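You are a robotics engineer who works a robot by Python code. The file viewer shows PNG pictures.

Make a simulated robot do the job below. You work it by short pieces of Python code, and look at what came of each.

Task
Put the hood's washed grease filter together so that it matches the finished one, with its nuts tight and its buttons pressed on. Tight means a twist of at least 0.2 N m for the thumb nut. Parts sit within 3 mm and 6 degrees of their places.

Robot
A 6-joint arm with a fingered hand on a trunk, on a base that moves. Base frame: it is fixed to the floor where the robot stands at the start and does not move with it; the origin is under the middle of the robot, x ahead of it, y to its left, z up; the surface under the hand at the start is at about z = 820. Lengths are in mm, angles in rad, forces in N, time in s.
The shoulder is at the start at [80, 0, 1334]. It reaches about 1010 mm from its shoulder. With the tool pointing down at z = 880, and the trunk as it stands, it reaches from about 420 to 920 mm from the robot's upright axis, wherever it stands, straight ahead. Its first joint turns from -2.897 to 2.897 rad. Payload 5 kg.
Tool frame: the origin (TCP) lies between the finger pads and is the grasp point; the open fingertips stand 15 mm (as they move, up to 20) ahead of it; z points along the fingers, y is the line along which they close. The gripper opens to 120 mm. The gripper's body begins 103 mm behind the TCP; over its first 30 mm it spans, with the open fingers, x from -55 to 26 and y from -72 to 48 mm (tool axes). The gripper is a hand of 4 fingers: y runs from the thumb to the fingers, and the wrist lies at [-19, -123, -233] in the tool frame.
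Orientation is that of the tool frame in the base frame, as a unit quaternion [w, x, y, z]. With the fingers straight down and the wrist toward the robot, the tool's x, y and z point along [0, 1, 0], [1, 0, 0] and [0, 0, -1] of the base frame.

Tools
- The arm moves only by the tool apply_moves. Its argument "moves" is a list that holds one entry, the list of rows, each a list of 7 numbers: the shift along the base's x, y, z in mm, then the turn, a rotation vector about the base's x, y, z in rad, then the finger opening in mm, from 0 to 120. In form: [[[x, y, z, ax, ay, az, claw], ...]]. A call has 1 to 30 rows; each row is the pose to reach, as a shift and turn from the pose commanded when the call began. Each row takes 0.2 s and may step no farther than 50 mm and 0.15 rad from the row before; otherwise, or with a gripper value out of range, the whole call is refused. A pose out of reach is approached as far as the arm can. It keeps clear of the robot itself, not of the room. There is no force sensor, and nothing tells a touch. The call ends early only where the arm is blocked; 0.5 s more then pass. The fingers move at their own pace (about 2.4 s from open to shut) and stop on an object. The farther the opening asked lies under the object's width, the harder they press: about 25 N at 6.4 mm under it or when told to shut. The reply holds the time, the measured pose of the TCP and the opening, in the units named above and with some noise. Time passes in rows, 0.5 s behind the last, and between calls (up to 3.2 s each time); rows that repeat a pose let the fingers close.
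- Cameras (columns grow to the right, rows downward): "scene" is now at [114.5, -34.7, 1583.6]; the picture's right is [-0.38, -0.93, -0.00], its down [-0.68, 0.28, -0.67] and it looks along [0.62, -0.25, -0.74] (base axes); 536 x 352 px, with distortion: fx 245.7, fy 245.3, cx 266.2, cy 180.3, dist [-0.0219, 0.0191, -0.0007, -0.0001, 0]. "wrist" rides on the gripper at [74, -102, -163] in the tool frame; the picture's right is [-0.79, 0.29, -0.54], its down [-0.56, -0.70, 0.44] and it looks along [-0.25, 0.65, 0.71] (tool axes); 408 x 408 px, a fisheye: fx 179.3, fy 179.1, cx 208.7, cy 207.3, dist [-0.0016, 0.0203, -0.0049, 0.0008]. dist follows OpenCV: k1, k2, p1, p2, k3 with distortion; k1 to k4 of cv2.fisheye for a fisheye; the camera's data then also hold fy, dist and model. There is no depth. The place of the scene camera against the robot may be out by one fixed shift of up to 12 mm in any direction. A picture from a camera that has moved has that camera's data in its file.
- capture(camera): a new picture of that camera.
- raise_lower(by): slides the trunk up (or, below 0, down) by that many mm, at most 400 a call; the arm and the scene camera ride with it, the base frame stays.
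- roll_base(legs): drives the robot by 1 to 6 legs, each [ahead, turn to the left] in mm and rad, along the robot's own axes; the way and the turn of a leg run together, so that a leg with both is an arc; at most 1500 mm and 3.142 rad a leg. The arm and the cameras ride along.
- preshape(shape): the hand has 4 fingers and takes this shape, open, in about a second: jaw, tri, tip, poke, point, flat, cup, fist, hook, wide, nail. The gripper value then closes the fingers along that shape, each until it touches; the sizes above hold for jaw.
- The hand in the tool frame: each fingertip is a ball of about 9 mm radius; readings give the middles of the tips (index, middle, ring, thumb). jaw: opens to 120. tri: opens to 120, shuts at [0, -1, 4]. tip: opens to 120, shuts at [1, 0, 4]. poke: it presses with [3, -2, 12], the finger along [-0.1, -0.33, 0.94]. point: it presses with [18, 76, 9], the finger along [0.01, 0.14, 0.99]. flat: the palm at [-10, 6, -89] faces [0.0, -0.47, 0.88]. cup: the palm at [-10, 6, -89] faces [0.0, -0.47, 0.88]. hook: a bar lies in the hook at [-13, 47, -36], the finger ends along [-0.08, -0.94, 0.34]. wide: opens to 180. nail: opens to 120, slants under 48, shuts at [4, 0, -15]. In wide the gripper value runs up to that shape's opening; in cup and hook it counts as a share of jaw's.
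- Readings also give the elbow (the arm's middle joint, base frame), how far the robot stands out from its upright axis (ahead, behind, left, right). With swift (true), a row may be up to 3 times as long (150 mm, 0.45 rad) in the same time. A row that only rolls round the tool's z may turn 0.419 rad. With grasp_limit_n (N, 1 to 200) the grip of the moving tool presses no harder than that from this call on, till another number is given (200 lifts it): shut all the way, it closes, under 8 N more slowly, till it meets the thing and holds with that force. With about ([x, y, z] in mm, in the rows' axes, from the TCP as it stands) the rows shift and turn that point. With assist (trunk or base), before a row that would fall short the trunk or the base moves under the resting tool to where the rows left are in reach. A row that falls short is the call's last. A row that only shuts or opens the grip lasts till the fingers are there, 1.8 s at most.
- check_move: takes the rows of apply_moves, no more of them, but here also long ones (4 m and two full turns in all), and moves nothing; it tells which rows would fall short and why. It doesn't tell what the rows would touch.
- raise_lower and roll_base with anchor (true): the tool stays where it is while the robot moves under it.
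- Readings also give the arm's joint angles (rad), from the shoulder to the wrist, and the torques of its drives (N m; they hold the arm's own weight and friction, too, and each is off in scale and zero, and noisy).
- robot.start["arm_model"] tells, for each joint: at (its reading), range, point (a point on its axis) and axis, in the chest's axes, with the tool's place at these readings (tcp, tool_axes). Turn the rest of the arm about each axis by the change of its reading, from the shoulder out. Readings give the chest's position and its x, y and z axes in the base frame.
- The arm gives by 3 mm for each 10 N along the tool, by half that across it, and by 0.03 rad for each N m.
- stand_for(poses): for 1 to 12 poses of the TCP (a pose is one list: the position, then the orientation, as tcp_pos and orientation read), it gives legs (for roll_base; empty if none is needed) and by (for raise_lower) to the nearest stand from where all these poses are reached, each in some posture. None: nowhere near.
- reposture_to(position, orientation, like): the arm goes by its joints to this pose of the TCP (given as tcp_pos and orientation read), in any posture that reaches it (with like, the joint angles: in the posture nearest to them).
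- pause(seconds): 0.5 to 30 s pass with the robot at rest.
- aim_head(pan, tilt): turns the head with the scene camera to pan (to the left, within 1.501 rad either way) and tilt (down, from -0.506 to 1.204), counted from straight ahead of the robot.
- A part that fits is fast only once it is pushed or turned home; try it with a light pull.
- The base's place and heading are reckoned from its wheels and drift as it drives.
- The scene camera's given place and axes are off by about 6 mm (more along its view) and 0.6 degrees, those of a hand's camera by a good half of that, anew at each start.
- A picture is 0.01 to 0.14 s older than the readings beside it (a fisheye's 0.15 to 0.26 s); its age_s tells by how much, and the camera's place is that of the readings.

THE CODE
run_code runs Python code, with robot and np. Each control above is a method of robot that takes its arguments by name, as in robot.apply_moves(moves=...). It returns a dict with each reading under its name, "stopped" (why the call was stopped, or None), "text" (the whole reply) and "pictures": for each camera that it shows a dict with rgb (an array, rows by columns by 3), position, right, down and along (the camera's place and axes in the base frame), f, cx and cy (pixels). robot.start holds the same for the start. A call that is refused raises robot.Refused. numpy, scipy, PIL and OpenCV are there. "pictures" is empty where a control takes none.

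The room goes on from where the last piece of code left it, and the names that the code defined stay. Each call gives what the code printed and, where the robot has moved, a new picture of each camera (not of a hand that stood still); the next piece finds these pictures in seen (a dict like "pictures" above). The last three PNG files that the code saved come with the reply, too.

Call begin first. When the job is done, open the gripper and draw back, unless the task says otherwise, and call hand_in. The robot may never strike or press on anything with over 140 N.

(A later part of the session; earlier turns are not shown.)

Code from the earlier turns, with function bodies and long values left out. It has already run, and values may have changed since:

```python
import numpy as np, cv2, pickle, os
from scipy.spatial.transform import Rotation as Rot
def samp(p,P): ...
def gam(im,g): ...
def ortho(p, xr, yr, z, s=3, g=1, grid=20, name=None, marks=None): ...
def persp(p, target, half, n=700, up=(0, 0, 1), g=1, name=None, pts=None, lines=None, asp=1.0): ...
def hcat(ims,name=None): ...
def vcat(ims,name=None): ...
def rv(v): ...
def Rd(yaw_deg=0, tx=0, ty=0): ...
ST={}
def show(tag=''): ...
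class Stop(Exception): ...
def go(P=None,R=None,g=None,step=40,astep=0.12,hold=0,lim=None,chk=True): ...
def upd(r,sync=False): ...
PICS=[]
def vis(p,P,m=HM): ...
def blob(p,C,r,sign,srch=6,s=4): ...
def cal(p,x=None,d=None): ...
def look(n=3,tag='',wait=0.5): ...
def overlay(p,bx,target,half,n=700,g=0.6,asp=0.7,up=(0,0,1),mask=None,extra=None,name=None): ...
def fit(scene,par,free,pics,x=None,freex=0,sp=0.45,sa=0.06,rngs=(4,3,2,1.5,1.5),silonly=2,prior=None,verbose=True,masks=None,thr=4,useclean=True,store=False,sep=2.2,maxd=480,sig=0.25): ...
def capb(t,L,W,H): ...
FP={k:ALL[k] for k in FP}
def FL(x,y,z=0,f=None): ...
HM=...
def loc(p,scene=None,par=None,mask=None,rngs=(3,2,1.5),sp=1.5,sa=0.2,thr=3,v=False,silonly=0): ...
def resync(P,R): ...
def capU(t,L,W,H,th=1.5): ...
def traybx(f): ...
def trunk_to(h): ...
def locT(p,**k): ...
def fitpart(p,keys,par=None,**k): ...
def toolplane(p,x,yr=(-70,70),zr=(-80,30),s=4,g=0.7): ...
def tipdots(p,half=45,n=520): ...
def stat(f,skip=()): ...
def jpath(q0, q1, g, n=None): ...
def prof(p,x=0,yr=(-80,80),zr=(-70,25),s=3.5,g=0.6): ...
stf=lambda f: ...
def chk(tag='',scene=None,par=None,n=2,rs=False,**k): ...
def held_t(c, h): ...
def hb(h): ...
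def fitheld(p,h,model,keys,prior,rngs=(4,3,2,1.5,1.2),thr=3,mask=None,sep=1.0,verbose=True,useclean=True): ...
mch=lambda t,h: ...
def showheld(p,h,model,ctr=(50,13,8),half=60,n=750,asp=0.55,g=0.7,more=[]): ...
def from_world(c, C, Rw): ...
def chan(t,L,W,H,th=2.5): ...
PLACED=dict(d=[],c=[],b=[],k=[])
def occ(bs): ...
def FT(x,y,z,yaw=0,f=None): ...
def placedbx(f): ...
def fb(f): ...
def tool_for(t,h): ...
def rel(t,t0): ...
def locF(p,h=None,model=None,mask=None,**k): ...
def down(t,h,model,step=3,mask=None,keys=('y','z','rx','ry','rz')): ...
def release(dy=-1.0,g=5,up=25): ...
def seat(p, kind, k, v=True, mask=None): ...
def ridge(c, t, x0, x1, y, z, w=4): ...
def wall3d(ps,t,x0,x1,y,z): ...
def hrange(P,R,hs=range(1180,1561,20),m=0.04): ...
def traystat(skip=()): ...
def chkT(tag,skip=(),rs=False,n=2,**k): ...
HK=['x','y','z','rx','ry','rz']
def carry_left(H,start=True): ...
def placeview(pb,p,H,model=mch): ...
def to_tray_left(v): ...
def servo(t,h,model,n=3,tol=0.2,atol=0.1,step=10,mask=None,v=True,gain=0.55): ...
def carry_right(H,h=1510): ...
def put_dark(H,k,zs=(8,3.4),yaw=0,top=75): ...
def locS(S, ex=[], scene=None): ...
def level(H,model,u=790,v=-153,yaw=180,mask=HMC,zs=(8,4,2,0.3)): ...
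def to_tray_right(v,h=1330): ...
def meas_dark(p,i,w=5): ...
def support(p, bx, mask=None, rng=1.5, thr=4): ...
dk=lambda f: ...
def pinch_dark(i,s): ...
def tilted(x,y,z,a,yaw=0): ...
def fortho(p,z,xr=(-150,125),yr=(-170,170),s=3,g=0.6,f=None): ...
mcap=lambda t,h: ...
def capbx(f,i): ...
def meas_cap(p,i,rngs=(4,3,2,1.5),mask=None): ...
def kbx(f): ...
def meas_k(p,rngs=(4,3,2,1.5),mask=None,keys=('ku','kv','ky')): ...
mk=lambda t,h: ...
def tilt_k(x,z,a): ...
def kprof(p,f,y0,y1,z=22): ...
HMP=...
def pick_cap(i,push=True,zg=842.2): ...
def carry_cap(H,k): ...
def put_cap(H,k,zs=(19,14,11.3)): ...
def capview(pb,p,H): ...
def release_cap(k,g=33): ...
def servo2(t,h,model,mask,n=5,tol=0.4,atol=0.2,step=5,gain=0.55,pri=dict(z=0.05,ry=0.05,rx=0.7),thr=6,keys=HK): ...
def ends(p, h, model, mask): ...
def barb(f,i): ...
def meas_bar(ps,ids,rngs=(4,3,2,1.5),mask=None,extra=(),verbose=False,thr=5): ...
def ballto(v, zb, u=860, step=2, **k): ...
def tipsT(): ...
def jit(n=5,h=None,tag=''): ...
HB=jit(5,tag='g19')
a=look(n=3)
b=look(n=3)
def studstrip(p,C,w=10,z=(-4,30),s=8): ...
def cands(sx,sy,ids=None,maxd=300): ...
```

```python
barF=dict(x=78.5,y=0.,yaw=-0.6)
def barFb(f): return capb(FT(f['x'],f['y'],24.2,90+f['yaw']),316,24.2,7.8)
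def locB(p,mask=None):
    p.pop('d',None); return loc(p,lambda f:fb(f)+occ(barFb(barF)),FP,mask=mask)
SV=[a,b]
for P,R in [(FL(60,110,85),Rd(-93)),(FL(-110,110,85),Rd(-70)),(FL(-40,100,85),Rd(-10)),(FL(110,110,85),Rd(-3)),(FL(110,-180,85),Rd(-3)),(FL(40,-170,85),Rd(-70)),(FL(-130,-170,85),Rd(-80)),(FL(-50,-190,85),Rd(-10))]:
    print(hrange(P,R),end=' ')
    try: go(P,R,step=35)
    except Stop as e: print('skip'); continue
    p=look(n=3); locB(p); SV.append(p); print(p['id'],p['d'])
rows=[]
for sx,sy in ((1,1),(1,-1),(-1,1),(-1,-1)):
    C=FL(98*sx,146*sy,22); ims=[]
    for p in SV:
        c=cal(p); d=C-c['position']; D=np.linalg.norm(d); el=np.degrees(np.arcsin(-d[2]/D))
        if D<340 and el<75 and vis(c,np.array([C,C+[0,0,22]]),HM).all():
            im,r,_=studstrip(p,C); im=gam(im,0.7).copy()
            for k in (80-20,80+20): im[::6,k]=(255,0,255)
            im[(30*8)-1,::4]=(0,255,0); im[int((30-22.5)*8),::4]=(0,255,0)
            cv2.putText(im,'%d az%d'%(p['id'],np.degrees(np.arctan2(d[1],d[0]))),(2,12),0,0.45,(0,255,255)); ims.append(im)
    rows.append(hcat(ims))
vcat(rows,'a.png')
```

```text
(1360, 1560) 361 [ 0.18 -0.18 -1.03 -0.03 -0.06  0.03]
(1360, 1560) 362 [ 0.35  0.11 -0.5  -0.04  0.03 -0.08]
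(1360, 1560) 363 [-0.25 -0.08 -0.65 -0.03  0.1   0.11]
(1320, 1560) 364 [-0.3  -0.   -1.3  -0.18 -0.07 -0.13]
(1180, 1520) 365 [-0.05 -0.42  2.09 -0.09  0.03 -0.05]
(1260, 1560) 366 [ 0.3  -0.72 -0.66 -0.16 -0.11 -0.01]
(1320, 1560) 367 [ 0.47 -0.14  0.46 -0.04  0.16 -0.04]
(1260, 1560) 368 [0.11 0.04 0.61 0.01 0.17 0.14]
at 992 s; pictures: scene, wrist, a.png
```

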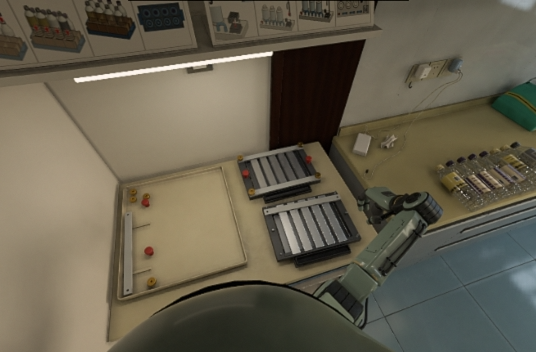

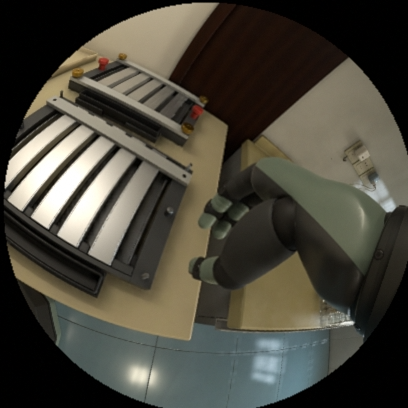

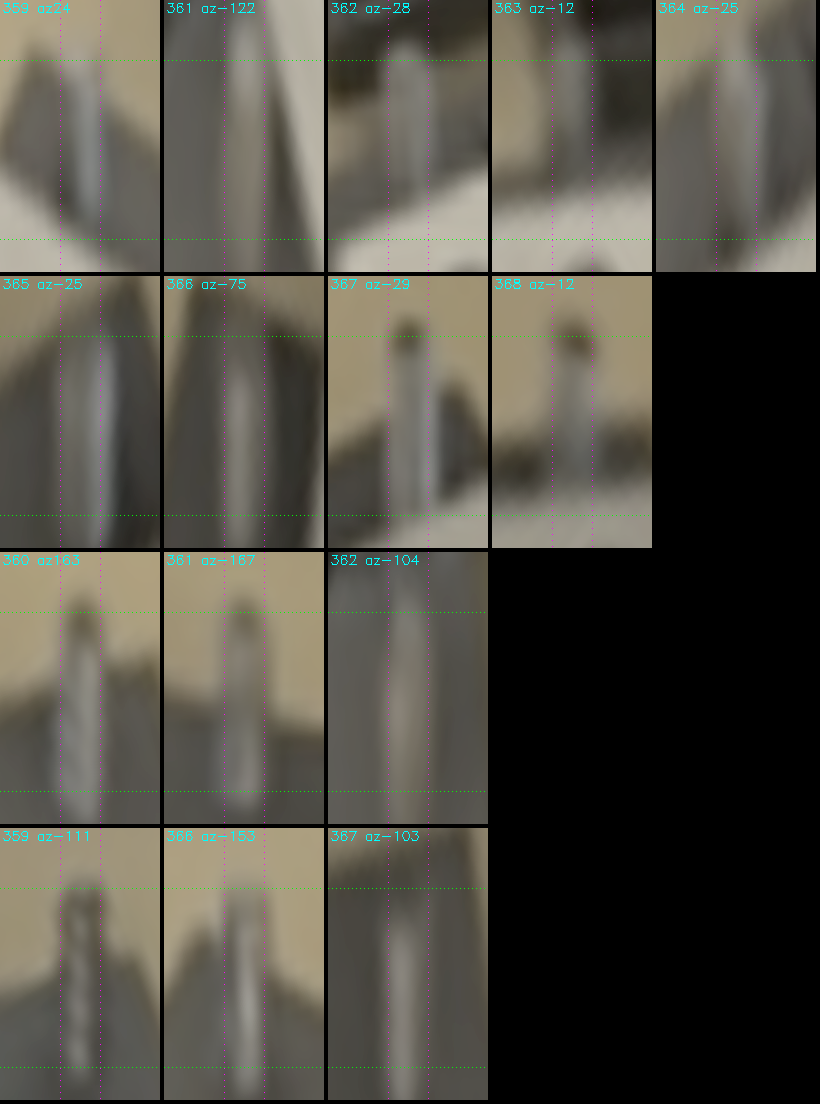

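```python
def fixed(p):
    q=dict(p);c=cal(p);q['bP'],q['bR']=c['P'],c['R'];q.pop('d',None);return q
BM=dict(x=78.5,y=0.,z=24.2,yaw=-0.6,pit=0.,rol=0.,L=316.,W=24.2,H=7.8)
def bart(f):
    t=FT(f['x'],f['y'],f['z'],90+f['yaw'])
    return (t[0],t[1]@rv([0,-np.radians(f['pit']),0])@rv([np.radians(f['rol']),0,0]))
def barm(f): return capb(bart(f),f['L'],f['W'],f['H'])
def fitbar(ps,f,keys,prior=None,rngs=(4,3,2,1.5,1.2),mask=None,verbose=True,thr=6):
    pr=None if prior is None else {k:(f[k],s) for k,s in prior.items()}
    return fit(barm,f,keys,[fixed(p) for p in ps],rngs=rngs,silonly=0,thr=thr,sep=1.0,sp=1e-3 if len(ps)==1 else 0.2,sa=1e-4 if len(ps)==1 else 0.03,masks=[HM if mask is None else mask]*len(ps),verbose=verbose,prior=pr)[0]
def holes(f,zt=0):
    t=bart(f); F=FT(0,0,0)
    return [ (t[0]+t[1]@np.array([s*146,0,zt])-F[0])@F[1] for s in (1,-1)]
BM=fitbar(SV,BM,['x','y','z','yaw','L','W','H'])
print(holes(BM))
for p in SV:
    c=cal(p); o=[]
    for h in holes(BM,BM['H']):
        C=FL(*h)
        if vis(c,C[None])[0] and np.linalg.norm(C-c['position'])<300:
            b_,s_=blob(c,C,3.5,-1,3); o.append(((b_-C)@FT(0,0,0)[1])[:2].round(1))
        else: o.append(None)
    print(p['id'],o)
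go(FL(60,20,110),Rd(-3),step=35); upd(robot.preshape(shape='tip'))
go(FL(BM['x'],118,70),Rd(-3,-1.5),g=36,step=30,hold=1); print(ST['tips']); show()
```

```text
x=78.24(0.10) y=0.18(0.12) z=32.39(0.19) yaw=-0.72(0.02) L=317.10(0.23) W=24.18(0.05) H=0.00(0.09)
D rms [0.14 0.13 0.09 0.01 0.01 0.01] med 0.11025590767940838
[array([ 80.07, 146.17,  32.39]), array([  76.42, -145.81,   32.39])]
359 [array([0.2, 0.1]), None]
360 [array([0.3, 0.1]), None]
361 [array([0.1, 0.2]), None]
362 [array([0.2, 0.3]), None]
363 [None, None]
364 [array([-0.1,  0.2]), None]
365 [None, array([-0.7, -0.3])]
366 [None, array([-0.2,  0. ])]
367 [None, array([-0. , -0.5])]
368 [None, None]
[[ -0.2  28.3   5.4]
 [-12.8  -5.7 -56.4]
 [-33.2  -8.2 -66.5]
 [  0.1 -30.    4.2]]
 P [ 839.45 -249.99  893.1 ] err [ 0.35 -0.12  0.6 ] [-0.05  0.11 -0.18] gap 42.2 q [ 0.53  0.13  1.8   0.3  -1.33 -0.47] el [ 425.  -87. 1041.]
at 997 s; pictures: scene, wrist
```

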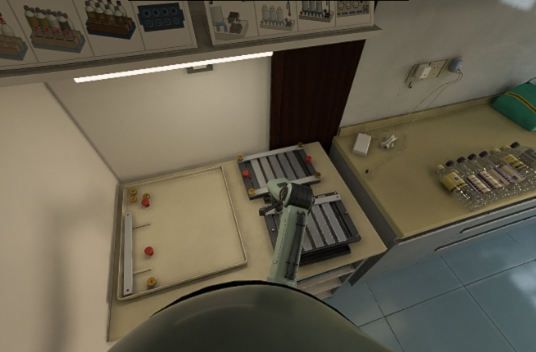

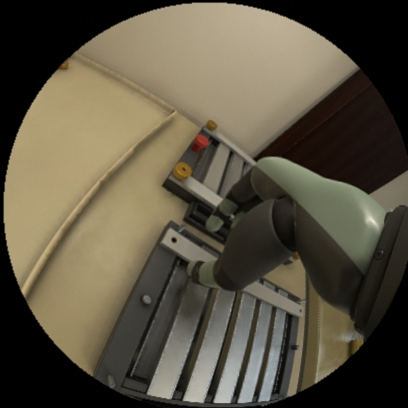

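```python
BM.update(H=0.01,z=32.3,L=316.5)
def locB(p,mask=None):
    p.pop('d',None); t=bart(BM)
    return loc(p,lambda f:fb(f)+occ(capb((t[0]-t[1][:,2]*8,t[1]),318,26,8)),FP,mask=mask)
def FP_(P): F=FT(0,0,0); return (np.array(P)-F[0])@F[1]
def chkF(tag='',rs=False,mask=None,n=2):
    p=look(n=n); P,R=locB(p,mask)
    print(tag,p['id'],'tcp',FP_(P),'vis-cmd',(P-ST['cP'])@FT(0,0,0)[1],np.degrees(Rot.from_matrix(R@ST['cR'].T).as_rotvec()),'tq',ST['tq'][[1,3]],'gap',ST['gap'])
    if rs: resync(P,R)
    return p
Rg=Rd(-3-0.7,-1.5)
go(FL(79.7+0.8,118,50),Rg,g=28,step=10,hold=1); p=chkF('50',True)
go(FL(79.7+0.8,118,40),Rg,step=4); p=chkF('40')
go(FL(79.7+0.8,118,35.6),Rg,step=2); p=chkF('35.6')
go(g=0,lim=10,hold=3); pc=chkF('closed',mask=HMP); print(ST['tips'])
BM=fitbar([pc],BM,['x','y','yaw'],mask=HMP); print(holes(BM,-8))
go(ST['cP']+[0,0,4],step=2); p=chkF('up4',mask=HMP)
BM['pit']=0.9; BM['z']=32.3+1.6
BM=fitbar([p],BM,['x','y','yaw','pit','z'],prior=dict(z=0.5,pit=0.3),mask=HMP); print(holes(BM,-8))
hcat([overlay(cal(q),barm(BM),FL(85,125,32),55,700,g=0.7,asp=0.8) for q in (pc,p)],'a.png')
```

```text
50 369 tcp [ 80.74 117.89  49.58] vis-cmd [ 0.24 -0.11 -0.42] [-0.04  0.05  0.01] tq [15.66  8.51] gap 27.8
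40 370 tcp [ 79.91 117.98  39.77] vis-cmd [-0.59 -0.02 -0.23] [-0.07  0.07 -0.01] tq [16.09  9.07] gap 27.8
35.6 371 tcp [ 80.89 118.65  36.64] vis-cmd [0.39 0.65 1.04] [-0.1  -0.06  0.  ] tq [12.86  6.77] gap 27.7
closed 372 tcp [ 81.51 118.44  35.94] vis-cmd [1.01 0.44 0.34] [-0.13 -0.07 -0.08] tq [12.88  6.9 ] gap 20.4
[[  0.8  18.8   5. ]
 [-10.6  -2.9 -69.2]
 [-33.2  -4.5 -77.2]
 [  0.3 -19.5   2.4]]
x=79.00(0.07) y=1.46(0.16) yaw=-1.38(0.04)
372 188 0.08 [-0. -0. -0.  0. -0. -0.]
D rms [0. 0. 0. 0. 0. 0.] med 0.07506277354883359
[array([ 82.52, 147.41,  24.3 ]), array([  75.48, -144.5 ,   24.3 ])]
up4 373 tcp [ 80.87 118.59  39.06] vis-cmd [ 0.37  0.59 -0.54] [-0.08  0.12 -0.05] tq [15.9   9.13] gap 20.3
x=78.49(0.27) y=1.77(0.23) yaw=-1.29(0.11) pit=0.58(0.16) z=34.06(0.41)
373 188 0.07 [ 0. -0. -0.  0. -0.  0.]
D rms [0. 0. 0. 0. 0. 0.] med 0.06911457170838235
[array([ 81.78, 147.81,  27.53]), array([  75.21, -144.1 ,   24.59])]
at 1005 s; pictures: scene, wrist, a.png
```

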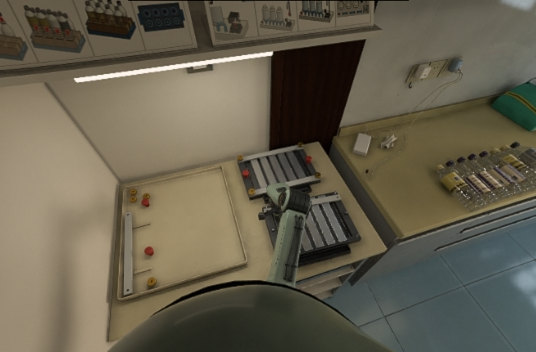

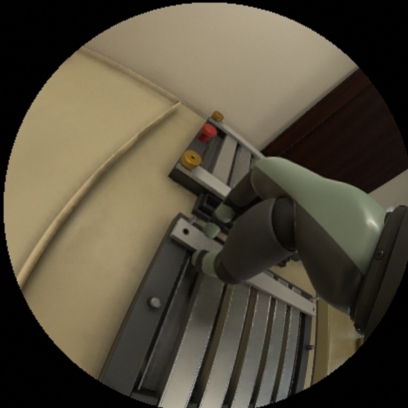

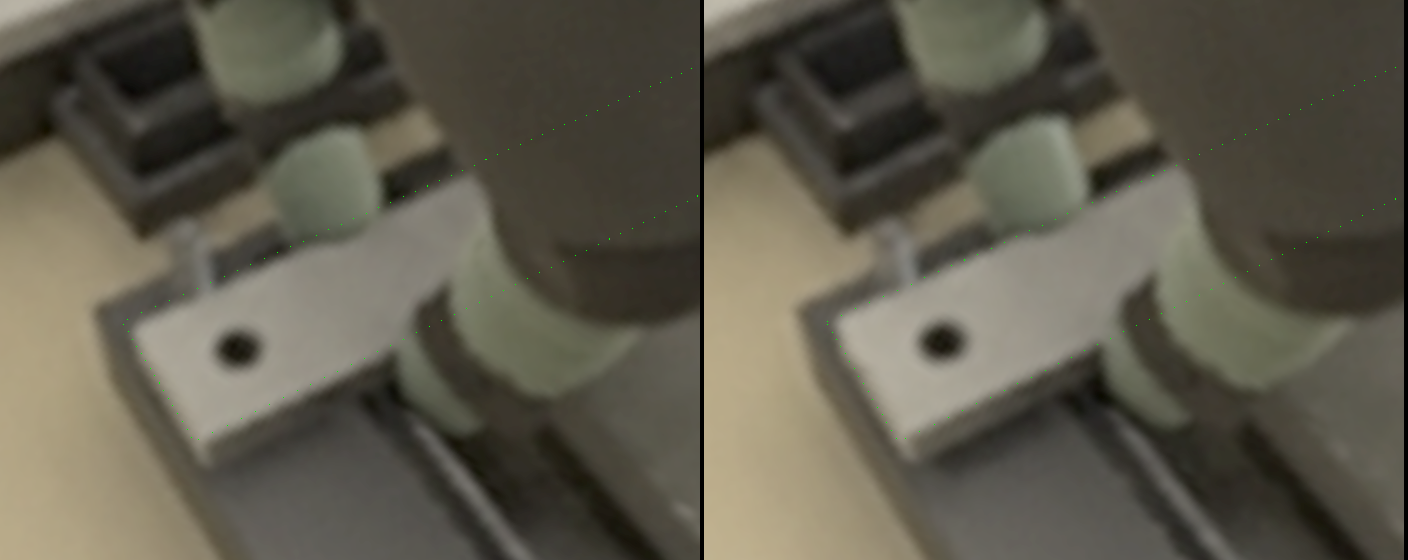

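```python
Fx,Fy,Fz=FT(0,0,0)[1].T
go(ST['cP']-2*Fx-3.2*Fz,step=1.5); go(g=29,hold=2)
Rg=Rd(-3-0.9,-7)
go(FL(79.3,118,36),Rg,step=2,astep=0.05); p=chkF('36')
go(FL(79.3,118,33.2),Rg,step=1.5); p=chkF('33.2')
go(g=0,lim=10,hold=3); pc=chkF('closed',mask=HMP); print(ST['tips'])
BM.update(pit=0,z=32.3); BM=fitbar([pc],BM,['x','y','yaw'],mask=HMP); print(holes(BM,-8))
z0=FP_(cal(pc)['P'])[2]
go(ST['cP']+[0,0,22],step=3); p=chkF('up',mask=HMP); dz=FP_(cal(p)['P'])[2]-z0; print(dz)
def setlift(f,dz,yg=118,side=1):
    # the other end rests on the frame (z=22) at 158 from the middle
    s=(24.3+dz-22)/(abs(yg)+158); f['pit']=side*np.degrees(np.arcsin(s)); f['z']=22+158*s+8
setlift(BM,dz)
BM=fitbar([p],BM,['x','y','yaw','pit','z'],prior=dict(z=0.3,pit=0.1),mask=HMP); print(holes(BM,-8))
hcat([overlay(cal(q),barm(BM),FL(85,125,40),55,700,g=0.7,asp=0.8) for q in (pc,p)],'a.png')
```

```text
36 374 tcp [ 78.98 118.15  36.12] vis-cmd [-0.32  0.15  0.12] [-0.35 -0.29 -0.16] tq [14.92  9.4 ] gap 30.1
33.2 375 tcp [ 79.4  118.03  33.37] vis-cmd [0.1  0.03 0.17] [-0.36 -0.39 -0.17] tq [11.71  7.65] gap 30.4
closed 376 tcp [ 79.94 118.13  33.22] vis-cmd [0.64 0.13 0.02] [-0.36 -0.37 -0.16] tq [12.1   6.95] gap 18.7
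[[  1.1  19.    4.7]
 [-11.9  -2.4 -68.3]
 [-33.   -6.  -76. ]
 [  0.7 -19.8   3.4]]
x=77.78(0.08) y=1.78(0.18) yaw=-1.05(0.05)
376 184 0.07 [ 0. -0. -0.  0. -0.  0.]
D rms [0. 0. 0. 0. 0. 0.] med 0.0702068410565822
[array([ 80.45, 147.76,  24.3 ]), array([  75.12, -144.19,   24.3 ])]
up 377 tcp [ 79.56 117.88  53.87] vis-cmd [ 0.26 -0.12 -1.33] [-0.25 -0.23 -0.19] tq [15.04  9.66] gap 17.8
20.64733917843455
x=77.62(0.25) y=2.89(0.22) yaw=-0.68(0.10) pit=4.75(0.10) z=43.23(0.29)
377 162 0.07 [ 0. -0. -0.  0.  0. -0.]
D rms [0. 0. 0. 0. 0. 0.] med 0.07369846626203197
[array([ 79.36, 149.04,  47.35]), array([  75.89, -141.94,   23.16])]
at 1014 s; pictures: scene, wrist, a.png
```

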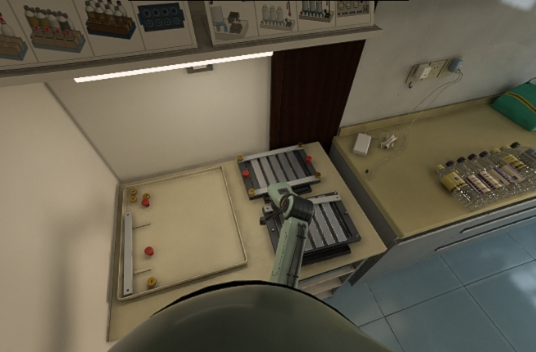

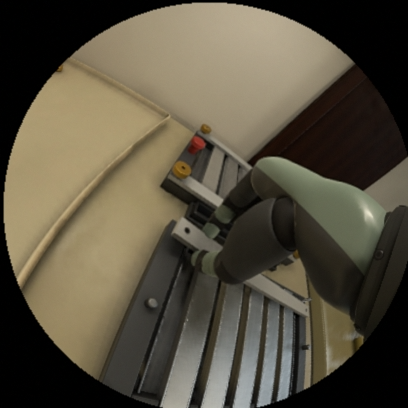

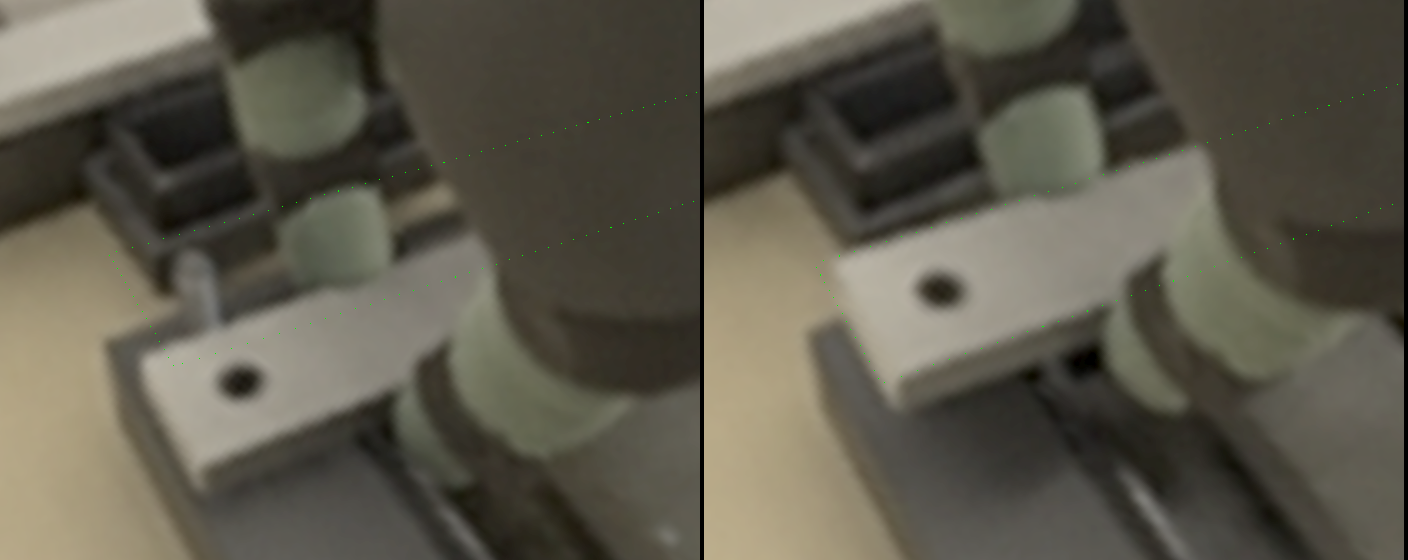

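```python
def holepos(p,h,srch=5):
    c=cal(p); b_,s_=blob(c,FL(*h),3.5,-1,srch); return FP_(b_),s_
hc,_=holepos(pc,(80.4,147.7,32.3)); print('closed',hc,hc-FP_(cal(pc)['P']))
zoff=hc[2]-FP_(cal(pc)['P'])[2]+28*np.sin(np.radians(4.7))
def holenow(p):
    T_=FP_(cal(p)['P']); h,s=holepos(p,T_+[dxh,dyh,zoff]); return h,h-T_,s
dxh,dyh=0.5,29.5
h,d,s=holenow(p); print(h,d,s)
go(ST['cP']+[0,0,0.7]+Fx*16.5+Fy*(145.4-h[1]),rv([0,0,np.radians(-3.5)])@ST['cR'],step=4,astep=0.03)
dxh=2
for i in range(4):
    p=chkF('al',mask=HMP,n=3); h,d,s=holenow(p); print(h,d,s); dxh,dyh=d[:2]
    e=np.array([98,145.4])-h[:2]
    if np.abs(e).max()<0.4: break
    go(ST['cP']+(Fx*e[0]+Fy*e[1])*0.8,step=2)
persp(cal(p),FL(90,135,45),45,800,g=0.7,asp=0.8,pts=[FL(98,145.4,h[2]),FL(98,146,22)],name='a.png');
```

```text
closed [ 80.43 146.69  32.3 ] [ 0.49 28.56 -0.92]
[ 79.17 146.52  55.24] [-0.4  28.63  1.37] 40.83406629689687
al 378 tcp [ 96.87 117.41  54.41] vis-cmd [ 1.07  0.52 -1.49] [-0.17 -0.12 -0.28] tq [15.5   9.61] gap 18.1
[ 98.04 146.01  55.78] [ 1.17 28.61  1.37] 41.294703433355195
al 379 tcp [ 96.64 117.34  54.45] vis-cmd [ 0.87  0.94 -1.45] [-0.18 -0.09 -0.31] tq [15.46  9.66] gap 18.1
[ 97.85 146.01  55.82] [ 1.21 28.67  1.37] 41.66880893124599
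al 380 tcp [ 97.62 116.06  54.53] vis-cmd [ 1.73  0.15 -1.37] [-0.18 -0.05 -0.32] tq [15.17 10.01] gap 18.1
[ 98.89 144.7   55.9 ] [ 1.27 28.64  1.37] 41.25356518516544
al 381 tcp [ 96.45 116.42  54.74] vis-cmd [ 1.27 -0.04 -1.16] [-0.17 -0.11 -0.28] tq [16.1   8.98] gap 18.1
[ 97.58 145.01  56.12] [ 1.13 28.59  1.37] 41.51249727937254
at 1019 s; pictures: scene, wrist, a.png
```

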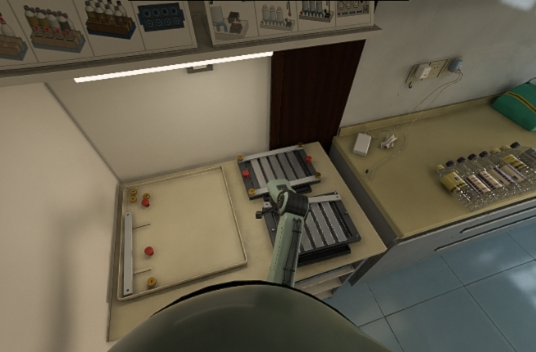

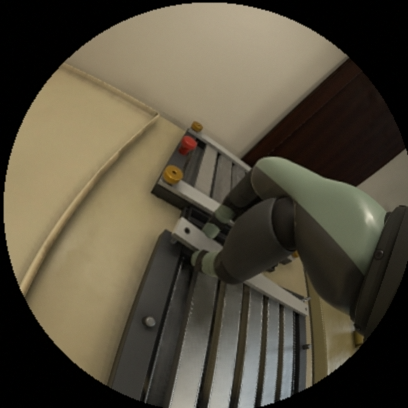

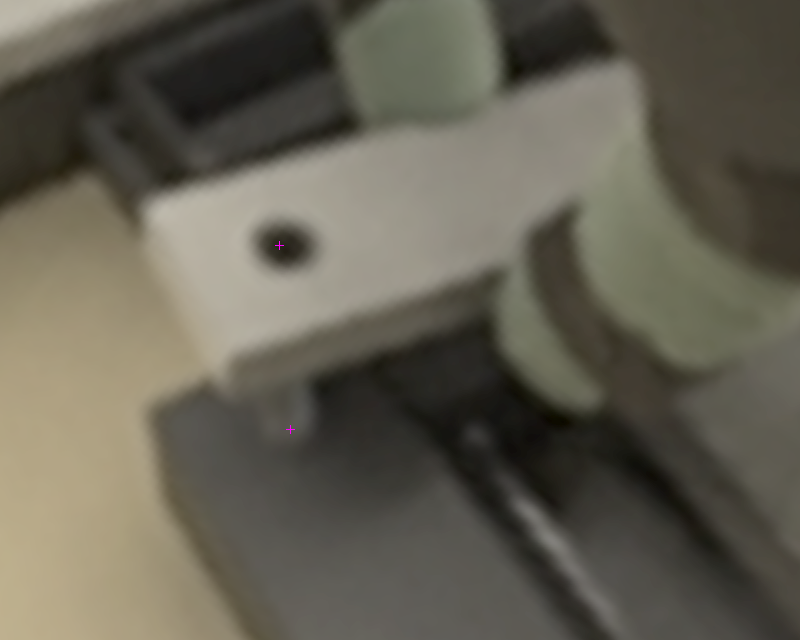

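```python
for dz in (2.5,2.5,3,3):
    go(ST['cP']-[0,0,dz],step=1.5); p=chkF('dn',mask=HMP); h,d,s=holenow(p); print(h,d,s)
    if cal(p)['P'][2]-ST['cP'][2]>0.8: print('blocked'); break
persp(cal(p),FL(90,135,40),45,800,g=0.7,asp=0.8,pts=[FL(98,145.4,h[2]),FL(98,146,22)],name='a.png');
```

```text
dn 382 tcp [ 97.01 116.81  51.66] vis-cmd [ 1.49  0.03 -1.74] [-0.19 -0.09 -0.29] tq [15.71  9.49] gap 17.0
[ 97.63 145.6   53.03] [ 0.62 28.8   1.37] 40.906221120790924
dn 383 tcp [ 96.82 117.18  49.51] vis-cmd [ 1.3   0.4  -1.39] [-0.15 -0.03 -0.3 ] tq [15.66  9.72] gap 17.0
[ 97.33 146.27  50.89] [ 0.51 29.09  1.37] 42.08468931587734
dn 384 tcp [ 96.82 117.06  47.08] vis-cmd [ 1.3   0.28 -0.82] [-0.17 -0.05 -0.3 ] tq [15.37  9.75] gap 17.0
[ 97.4  145.99  48.45] [ 0.58 28.93  1.37] 37.58594940996859
dn 385 tcp [ 97.33 117.22  43.37] vis-cmd [ 1.81  0.45 -1.53] [-0.18 -0.03 -0.28] tq [15.57  9.77] gap 17.0
[ 97.03 146.46  44.74] [-0.3  29.23  1.37] 27.118783002057143
at 1024 s; pictures: scene, wrist, a.png
```

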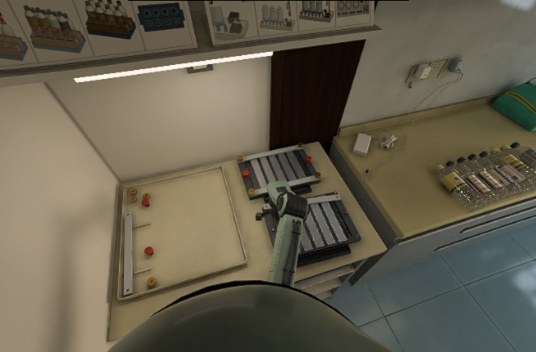

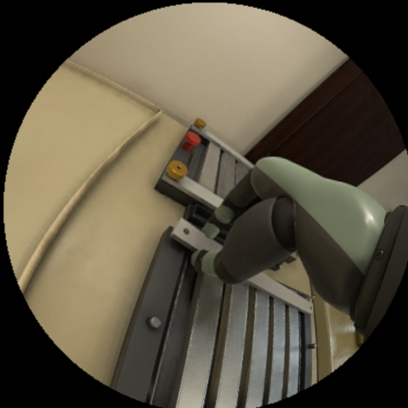

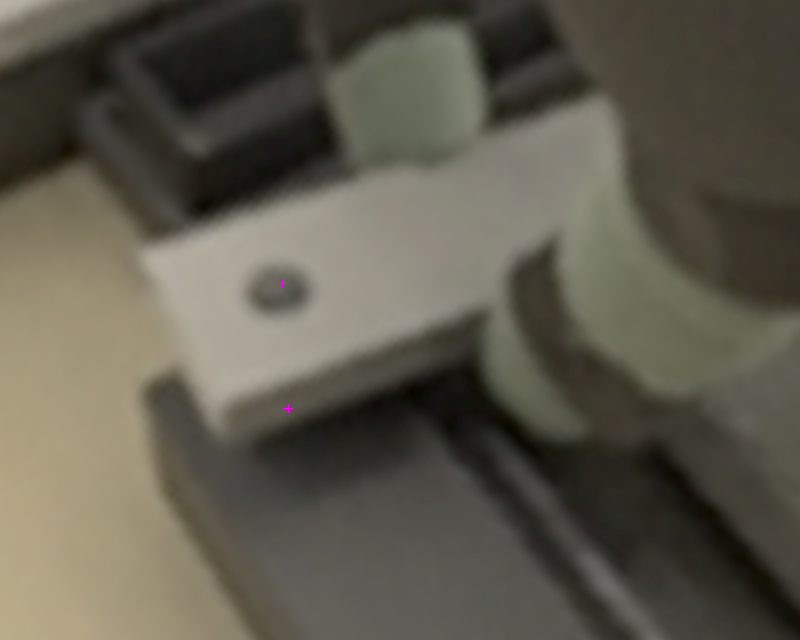

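```python
go(ST['cP']-[0,0,10.3]+0.3*Fx,step=2); p=chkF('seat',mask=HMP)
go(g=30,hold=2); go(ST['cP']+[0,0,10],step=4); go(ST['cP']+[0,0,35],step=12)
BM.update(x=87,y=0.3,z=32.3,pit=0,yaw=-4.3)
go(FL(85,-60,80),Rd(-20,-5),step=30); p1=chkF('v1')
go(FL(75,-175,80),Rd(-5,-5),step=30); p2=chkF('v2')
BM=fitbar([p1,p2],BM,['x','y','yaw','z'],prior=dict(z=0.3,y=0.5)); print(holes(BM,-8))
print(holepos(p1,holes(BM)[0]),holepos(p2,holes(BM)[1]))
vcat([fortho(q,32.3,(50,125),(-180,180),3,0.7) for q in (p1,p2)],'a.png');
```

```text
seat 386 tcp [ 95.8  117.1   34.13] vis-cmd [-0.02  0.32 -0.47] [-0.15 -0.03 -0.35] tq [15.38  8.93] gap 17.0
v1 387 tcp [ 85.11 -60.21  80.41] vis-cmd [ 0.11 -0.21  0.41] [-0.22  0.19  0.05] tq [19.66  8.97] gap 31.7
v2 388 tcp [  74.92 -177.04   79.74] vis-cmd [-0.08 -2.04 -0.26] [-0.22  0.05 -0.16] tq [26.    8.47] gap 31.7
x=87.40(0.20) y=-0.54(0.20) yaw=-4.43(0.04) z=32.20(0.24)
387 252 0.08 [-0.02 -0.01  0.06  0.02 -0.   -0.03]
388 296 0.06 [ 0.02  0.14 -0.02 -0.01  0.    0.03]
D rms [0.02 0.07 0.04 0.01 0.   0.03] med 0.06932307468996882
[array([ 98.69, 145.02,  24.2 ]), array([  76.11, -146.11,   24.2 ])]
(array([ 99.02, 145.41,  32.2 ]), np.float64(28.653115923880463)) (array([  75.89, -146.38,   32.2 ]), np.float64(34.389163131836895))
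at 1035 s; pictures: scene, wrist, a.png
```

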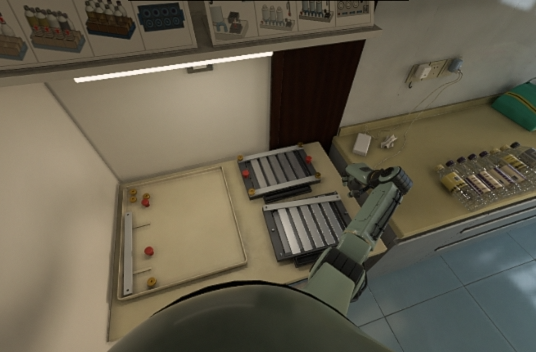

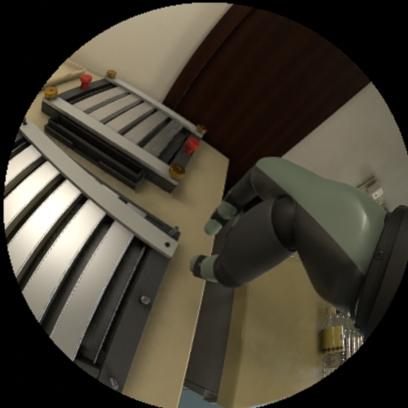

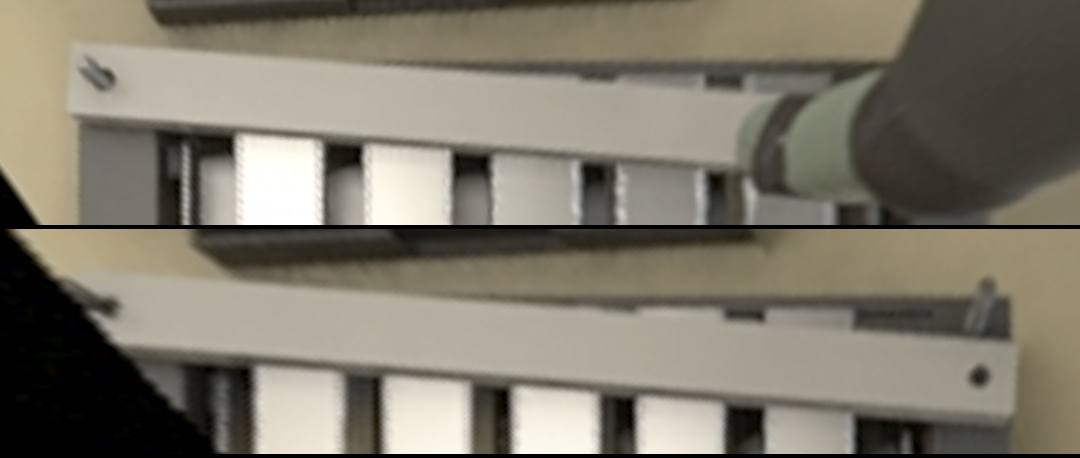

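```python
xg=76.0+28*np.tan(np.radians(4.43)); Rg=Rd(-3-4.4,-7)
go(FL(xg,-118,60),Rg,step=20); p=chkF('60',True)
go(FL(xg,-118,45),Rg,step=8); p=chkF('45')
go(FL(xg,-118,36),Rg,step=3); p=chkF('36')
go(FL(xg,-118,33.2),Rg,step=1.5); p=chkF('33.2')
go(g=0,lim=10,hold=3); pc=chkF('closed',mask=HMP)
BM=fitbar([pc],BM,['x','yaw'],mask=HMP); print(holes(BM,-8))
z0=FP_(cal(pc)['P'])[2]
go(ST['cP']+[0,0,23],step=3); p=chkF('up',mask=HMP); dz=FP_(cal(p)['P'])[2]-z0; print(dz)
setlift(BM,dz,118,-1)
BM=fitbar([p],BM,['x','yaw','pit','z'],prior=dict(z=0.15,pit=0.05),mask=HMP); print(holes(BM,-8))
hcat([overlay(cal(q),barm(BM),FL(85,-70,40),90,700,g=0.7,asp=0.8) for q in (pc,p)],'a.png')
```

```text
60 389 tcp [  78.25 -119.32   60.25] vis-cmd [ 0.08 -1.32  0.25] [-0.21 -0.03 -0.25] tq [23.81  8.39] gap 31.7
45 390 tcp [  77.33 -117.03   45.17] vis-cmd [-0.84  0.97  0.17] [-0.29  0.02 -0.34] tq [23.48  8.61] gap 31.7
36 391 tcp [  77.52 -117.45   36.66] vis-cmd [-0.65  0.55  0.66] [-0.23  0.   -0.38] tq [22.41  8.51] gap 31.7
33.2 392 tcp [  78.11 -117.07   35.51] vis-cmd [-0.06  0.93  2.31] [-0.34 -0.3  -0.37] tq [19.56  6.91] gap 28.0
closed 393 tcp [  79.08 -117.07   35.75] vis-cmd [0.91 0.93 2.55] [-0.45 -0.34 -0.4 ] tq [19.36  6.33] gap 16.8
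x=88.19(0.04) yaw=-3.84(0.04)
393 308 0.09 [-0.  0. -0. -0.  0.  0.]
D rms [0. 0. 0. 0. 0. 0.] med 0.09024772493138225
[array([ 97.98, 145.13,  24.2 ]), array([  78.4 , -146.22,   24.2 ])]
up 394 tcp [  79.46 -116.25   56.22] vis-cmd [1.29 1.75 0.02] [ 0.14 -0.04  0.08] tq [23.84  9.16] gap 16.8
20.46132428028659
x=88.35(0.12) yaw=-3.99(0.05) pit=-4.72(0.05) z=43.15(0.15)
394 304 0.13 [-0. -0. -0. -0.  0.  0.]
D rms [0. 0. 0. 0. 0. 0.] med 0.13158664056214492
[array([ 98.43, 143.95,  23.15]), array([  78.18, -146.35,   47.2 ])]
at 1046 s; pictures: scene, wrist, a.png
```

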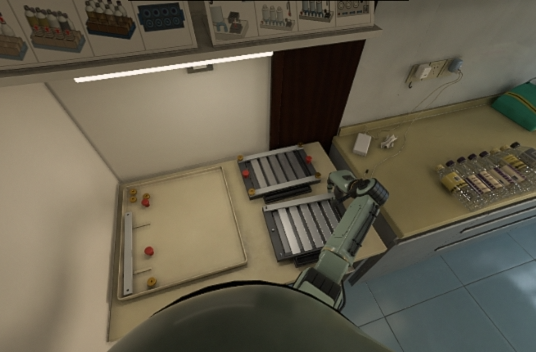

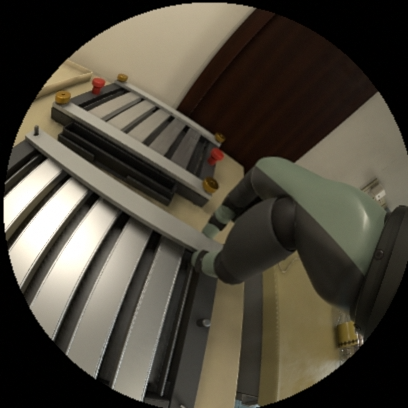

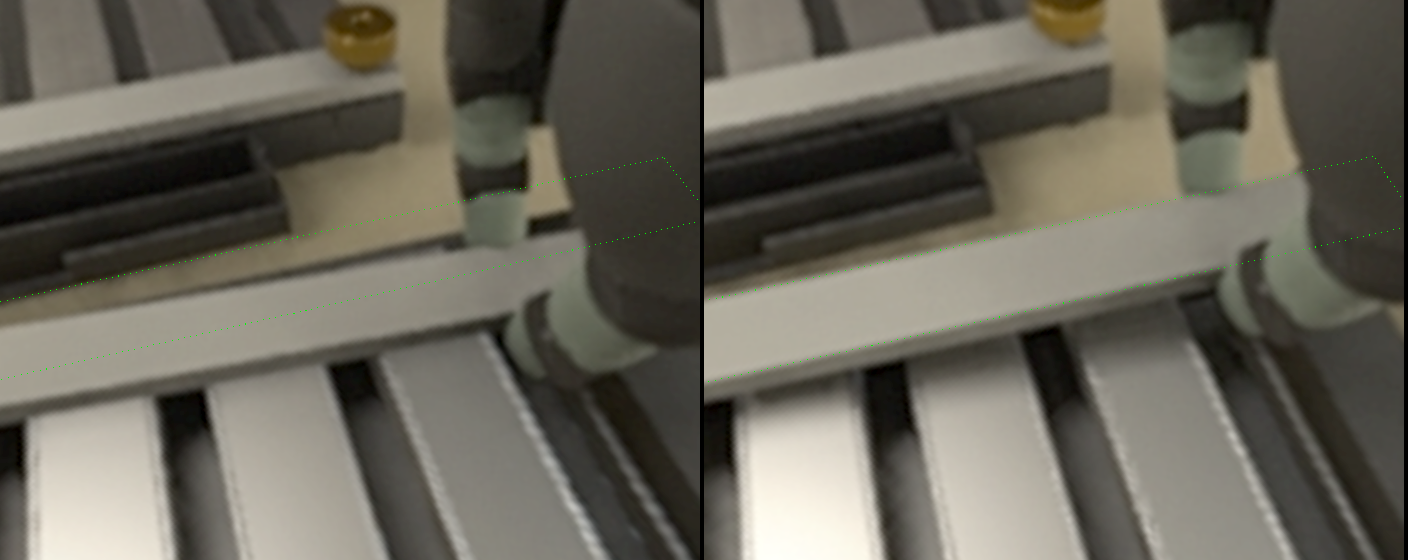

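```python
go(ST['cP']+[0,0,0.5]+Fx*17.3-Fy*0.4,rv([0,0,np.radians(3.9)])@ST['cR'],step=4,astep=0.03)
BM.update(x=98,yaw=0)
for i in range(4):
    p=chkF('al',mask=HMP,n=3); dz=FP_(cal(p)['P'])[2]-z0; setlift(BM,dz,118,-1)
    BM=fitbar([p],BM,['x','yaw','pit','z'],prior=dict(z=0.1,pit=0.05),mask=HMP,verbose=False); hs=holes(BM,-8); print(hs,dz)
    e=98-hs[1][0]
    if abs(e)<0.4: break
    go(ST['cP']+Fx*e*0.6,step=2)
hcat([overlay(cal(p),barm(BM),FL(90,-90,45),60,800,g=0.7,asp=0.7),overlay(cal(p),barm(BM),FL(98,120,32),60,600,g=0.7,asp=0.7)],'a.png')
```

```text
al 395 tcp [  94.45 -116.54   57.39] vis-cmd [-1.02  1.86  0.69] [ 0.04  0.15 -0.39] tq [24.52  9.15] gap 16.8
[array([ 97.5 , 144.21,  23.14]), array([  95.07, -146.68,   48.43])] 21.63160198043522
al 396 tcp [  96.03 -116.99   56.63] vis-cmd [-1.2   1.41 -0.07] [ 0.12  0.14 -0.33] tq [24.37  8.83] gap 16.8
[array([ 97.69, 144.27,  23.13]), array([  96.86, -146.7 ,   47.59])] 20.871342256273124
al 397 tcp [  97.82 -117.14   56.64] vis-cmd [-0.09  1.26 -0.06] [ 0.1   0.09 -0.37] tq [24.65  9.33] gap 16.8
[array([ 98.49, 144.27,  23.14]), array([  98.71, -146.7 ,   47.61])] 20.88814335443999
al 398 tcp [  96.32 -117.25   56.83] vis-cmd [-1.16  1.15  0.13] [ 0.17  0.06 -0.34] tq [25.36  9.2 ] gap 17.6
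[array([ 97.9 , 144.25,  23.12]), array([  97.14, -146.7 ,   47.82])] 21.07321771637362
at 1051 s; pictures: scene, wrist, a.png
```

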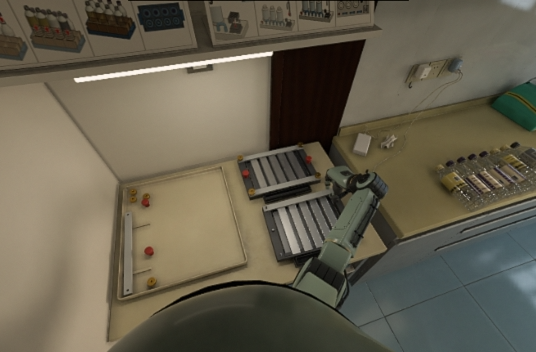

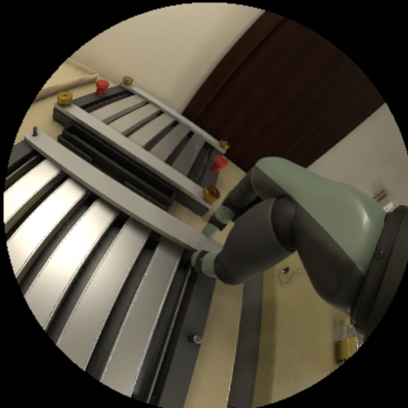

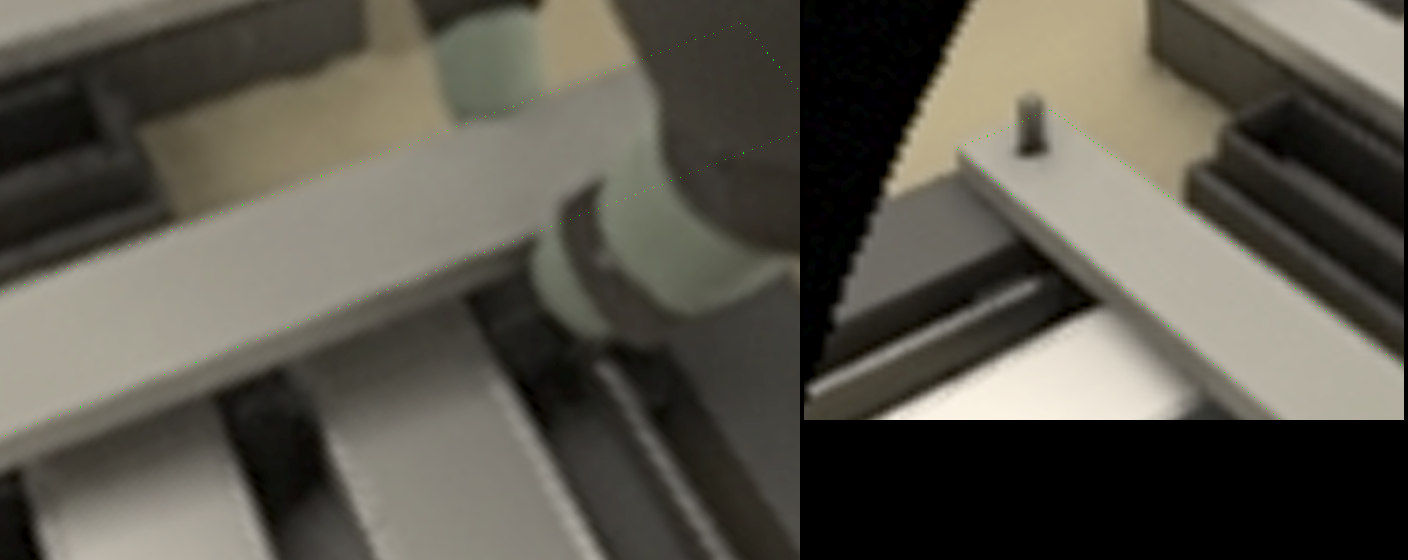

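```python
go(ST['cP']+Fx*0.35+Fy*0.3-[0,0,1.5],step=1.5)
for d_ in (2,3,3):
    go(ST['cP']-[0,0,d_],step=1.5); p=chkF('dn',mask=HMP); dz=FP_(cal(p)['P'])[2]-z0; setlift(BM,dz,118,-1)
    BM=fitbar([p],BM,['x','yaw','pit','z'],prior=dict(z=0.1,pit=0.05),mask=HMP,verbose=False); print(holes(BM,-8),dz)
    if cal(p)['P'][2]-ST['cP'][2]>1.3: print('blocked'); break
hcat([overlay(cal(p),barm(BM),FL(90,-90,40),60,800,g=0.7,asp=0.7)],'a.png')
```

```text
dn 399 tcp [  97.35 -116.8    53.24] vis-cmd [-1.    1.3   0.04] [ 0.17  0.04 -0.28] tq [24.94  9.  ] gap 17.6
[array([ 97.53, 144.51,  22.97]), array([  98.24, -146.74,   43.85])] 17.483190918387777
dn 400 tcp [  97.52 -117.16   50.04] vis-cmd [-0.82  0.94 -0.16] [ 0.15  0.07 -0.34] tq [25.07  9.19] gap 18.1
[array([ 97.88, 144.71,  22.82]), array([  98.21, -146.76,   40.33])] 14.28802612805407
dn 401 tcp [  95.89 -116.52   47.12] vis-cmd [-2.46  1.58 -0.08] [ 0.13  0.08 -0.28] tq [25.01  9.05] gap 18.0
[array([ 96.24, 144.88,  22.69]), array([  96.44, -146.76,   37.11])] 11.362577233240017
at 1055 s; pictures: scene, wrist, a.png
```

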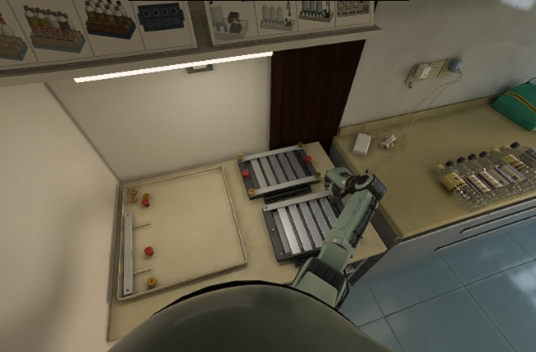

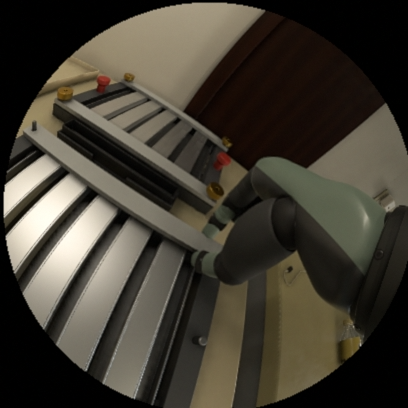

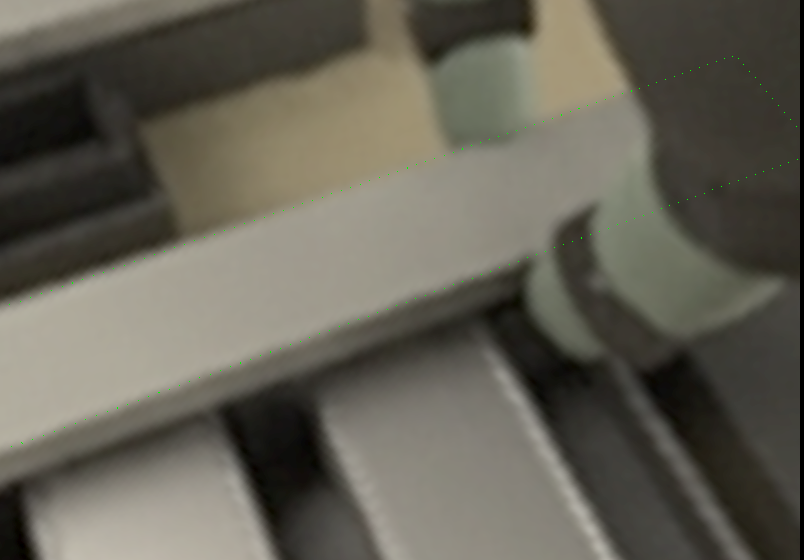

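```python
go(ST['cP']-[0,0,11],step=2); p=chkF('seat',mask=HMP)
go(g=31,hold=2); go(ST['cP']+[0,0,10],step=4); go(ST['cP']+[0,0,35],step=12)
BM.update(x=98,y=0,z=32.3,pit=0,yaw=0)
go(FL(90,-185,85),Rd(-5,-5),step=30); p2=chkF('v2')
go(FL(70,40,110),Rd(-60),step=30); p1=chkF('v1')
BM=fitbar([p1,p2],BM,['x','y','yaw','z','pit'],prior=dict(z=1,y=0.5)); print(holes(BM,-8))
PLACED['b']=[1]
vcat([fortho(q,32.3,(50,135),(-180,180),3,0.7) for q in (p1,p2)],'a.png');
```

```text
seat 402 tcp [  98.63 -117.29   36.23] vis-cmd [0.28 0.81 0.03] [ 0.23  0.07 -0.33] tq [24.95  9.44] gap 18.0
v2 403 tcp [  90.19 -183.77   86.54] vis-cmd [0.19 1.23 1.54] [-0.28 -0.15 -0.  ] tq [26.83  8.71] gap 32.9
v1 404 tcp [ 70.61  42.09 108.86] vis-cmd [ 0.61  2.09 -1.14] [-0.08 -0.05 -0.11] tq [17.44  8.54] gap 32.9
x=99.32(0.23) y=0.51(0.23) yaw=0.32(0.10) z=33.44(0.48) pit=0.50(0.19)
404 144 0.15 [ 0.21 -0.14  0.09 -0.   -0.01 -0.  ]
403 272 0.04 [-0.22  0.06 -0.14 -0.01  0.01  0.02]
D rms [0.21 0.1  0.11 0.   0.01 0.01] med 0.06244553628794541
[array([ 98.51, 146.57,  26.72]), array([ 100.13, -145.41,   24.16])]
at 1065 s; pictures: scene, wrist, a.png
```

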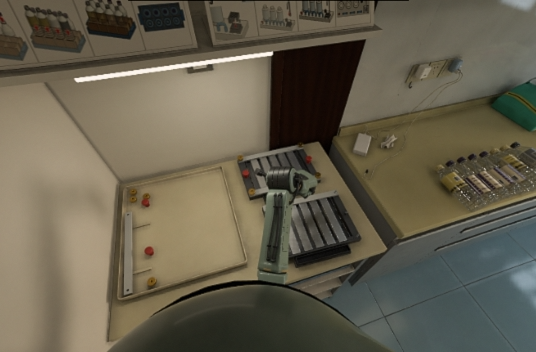

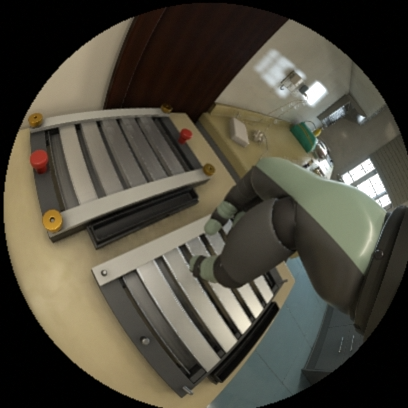

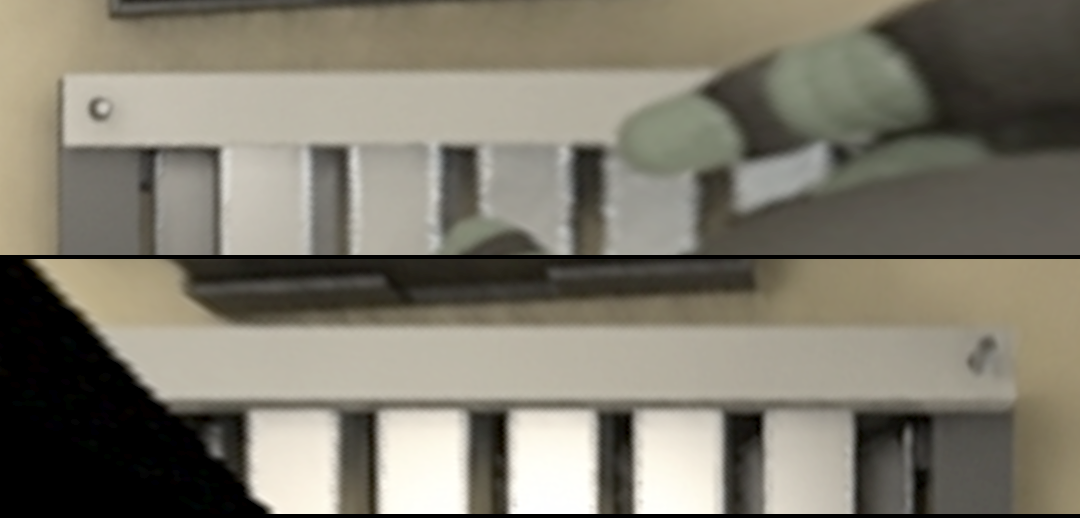

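```python
go((830,-120,950),Rd(0),step=35); upd(robot.preshape(shape='tri'))
go((860,150,930),Rd(10),g=35,step=35); va=chkT('a',('b0',),rs=False)
go((880,215,900),Rd(80,-10),step=35); vc=chkT('c',('b0',),rs=True)
meas_bar([va,vc],[0])
hcat([ortho(cal(p),(675,1030),(190,360),843,2.6,0.8) for p in (va,vc)],'a.png')
```

```text
a 405 at [859.56 150.65 930.04] vis-cmd [-0.44  0.65  0.04] [-0.1  -0.01 -0.09] tq [15.94  8.31] gap 36.2
c 406 at [879.9  215.73 900.15] vis-cmd [-0.1   0.73  0.15] [-0.09  0.17 -0.11] tq [20.99  8.24] gap 36.0
bar 0 [852.16, 293.18, 1.23] support [np.float64(0.87), np.float64(0.89)]
at 1074 s; pictures: scene, wrist, a.png
```

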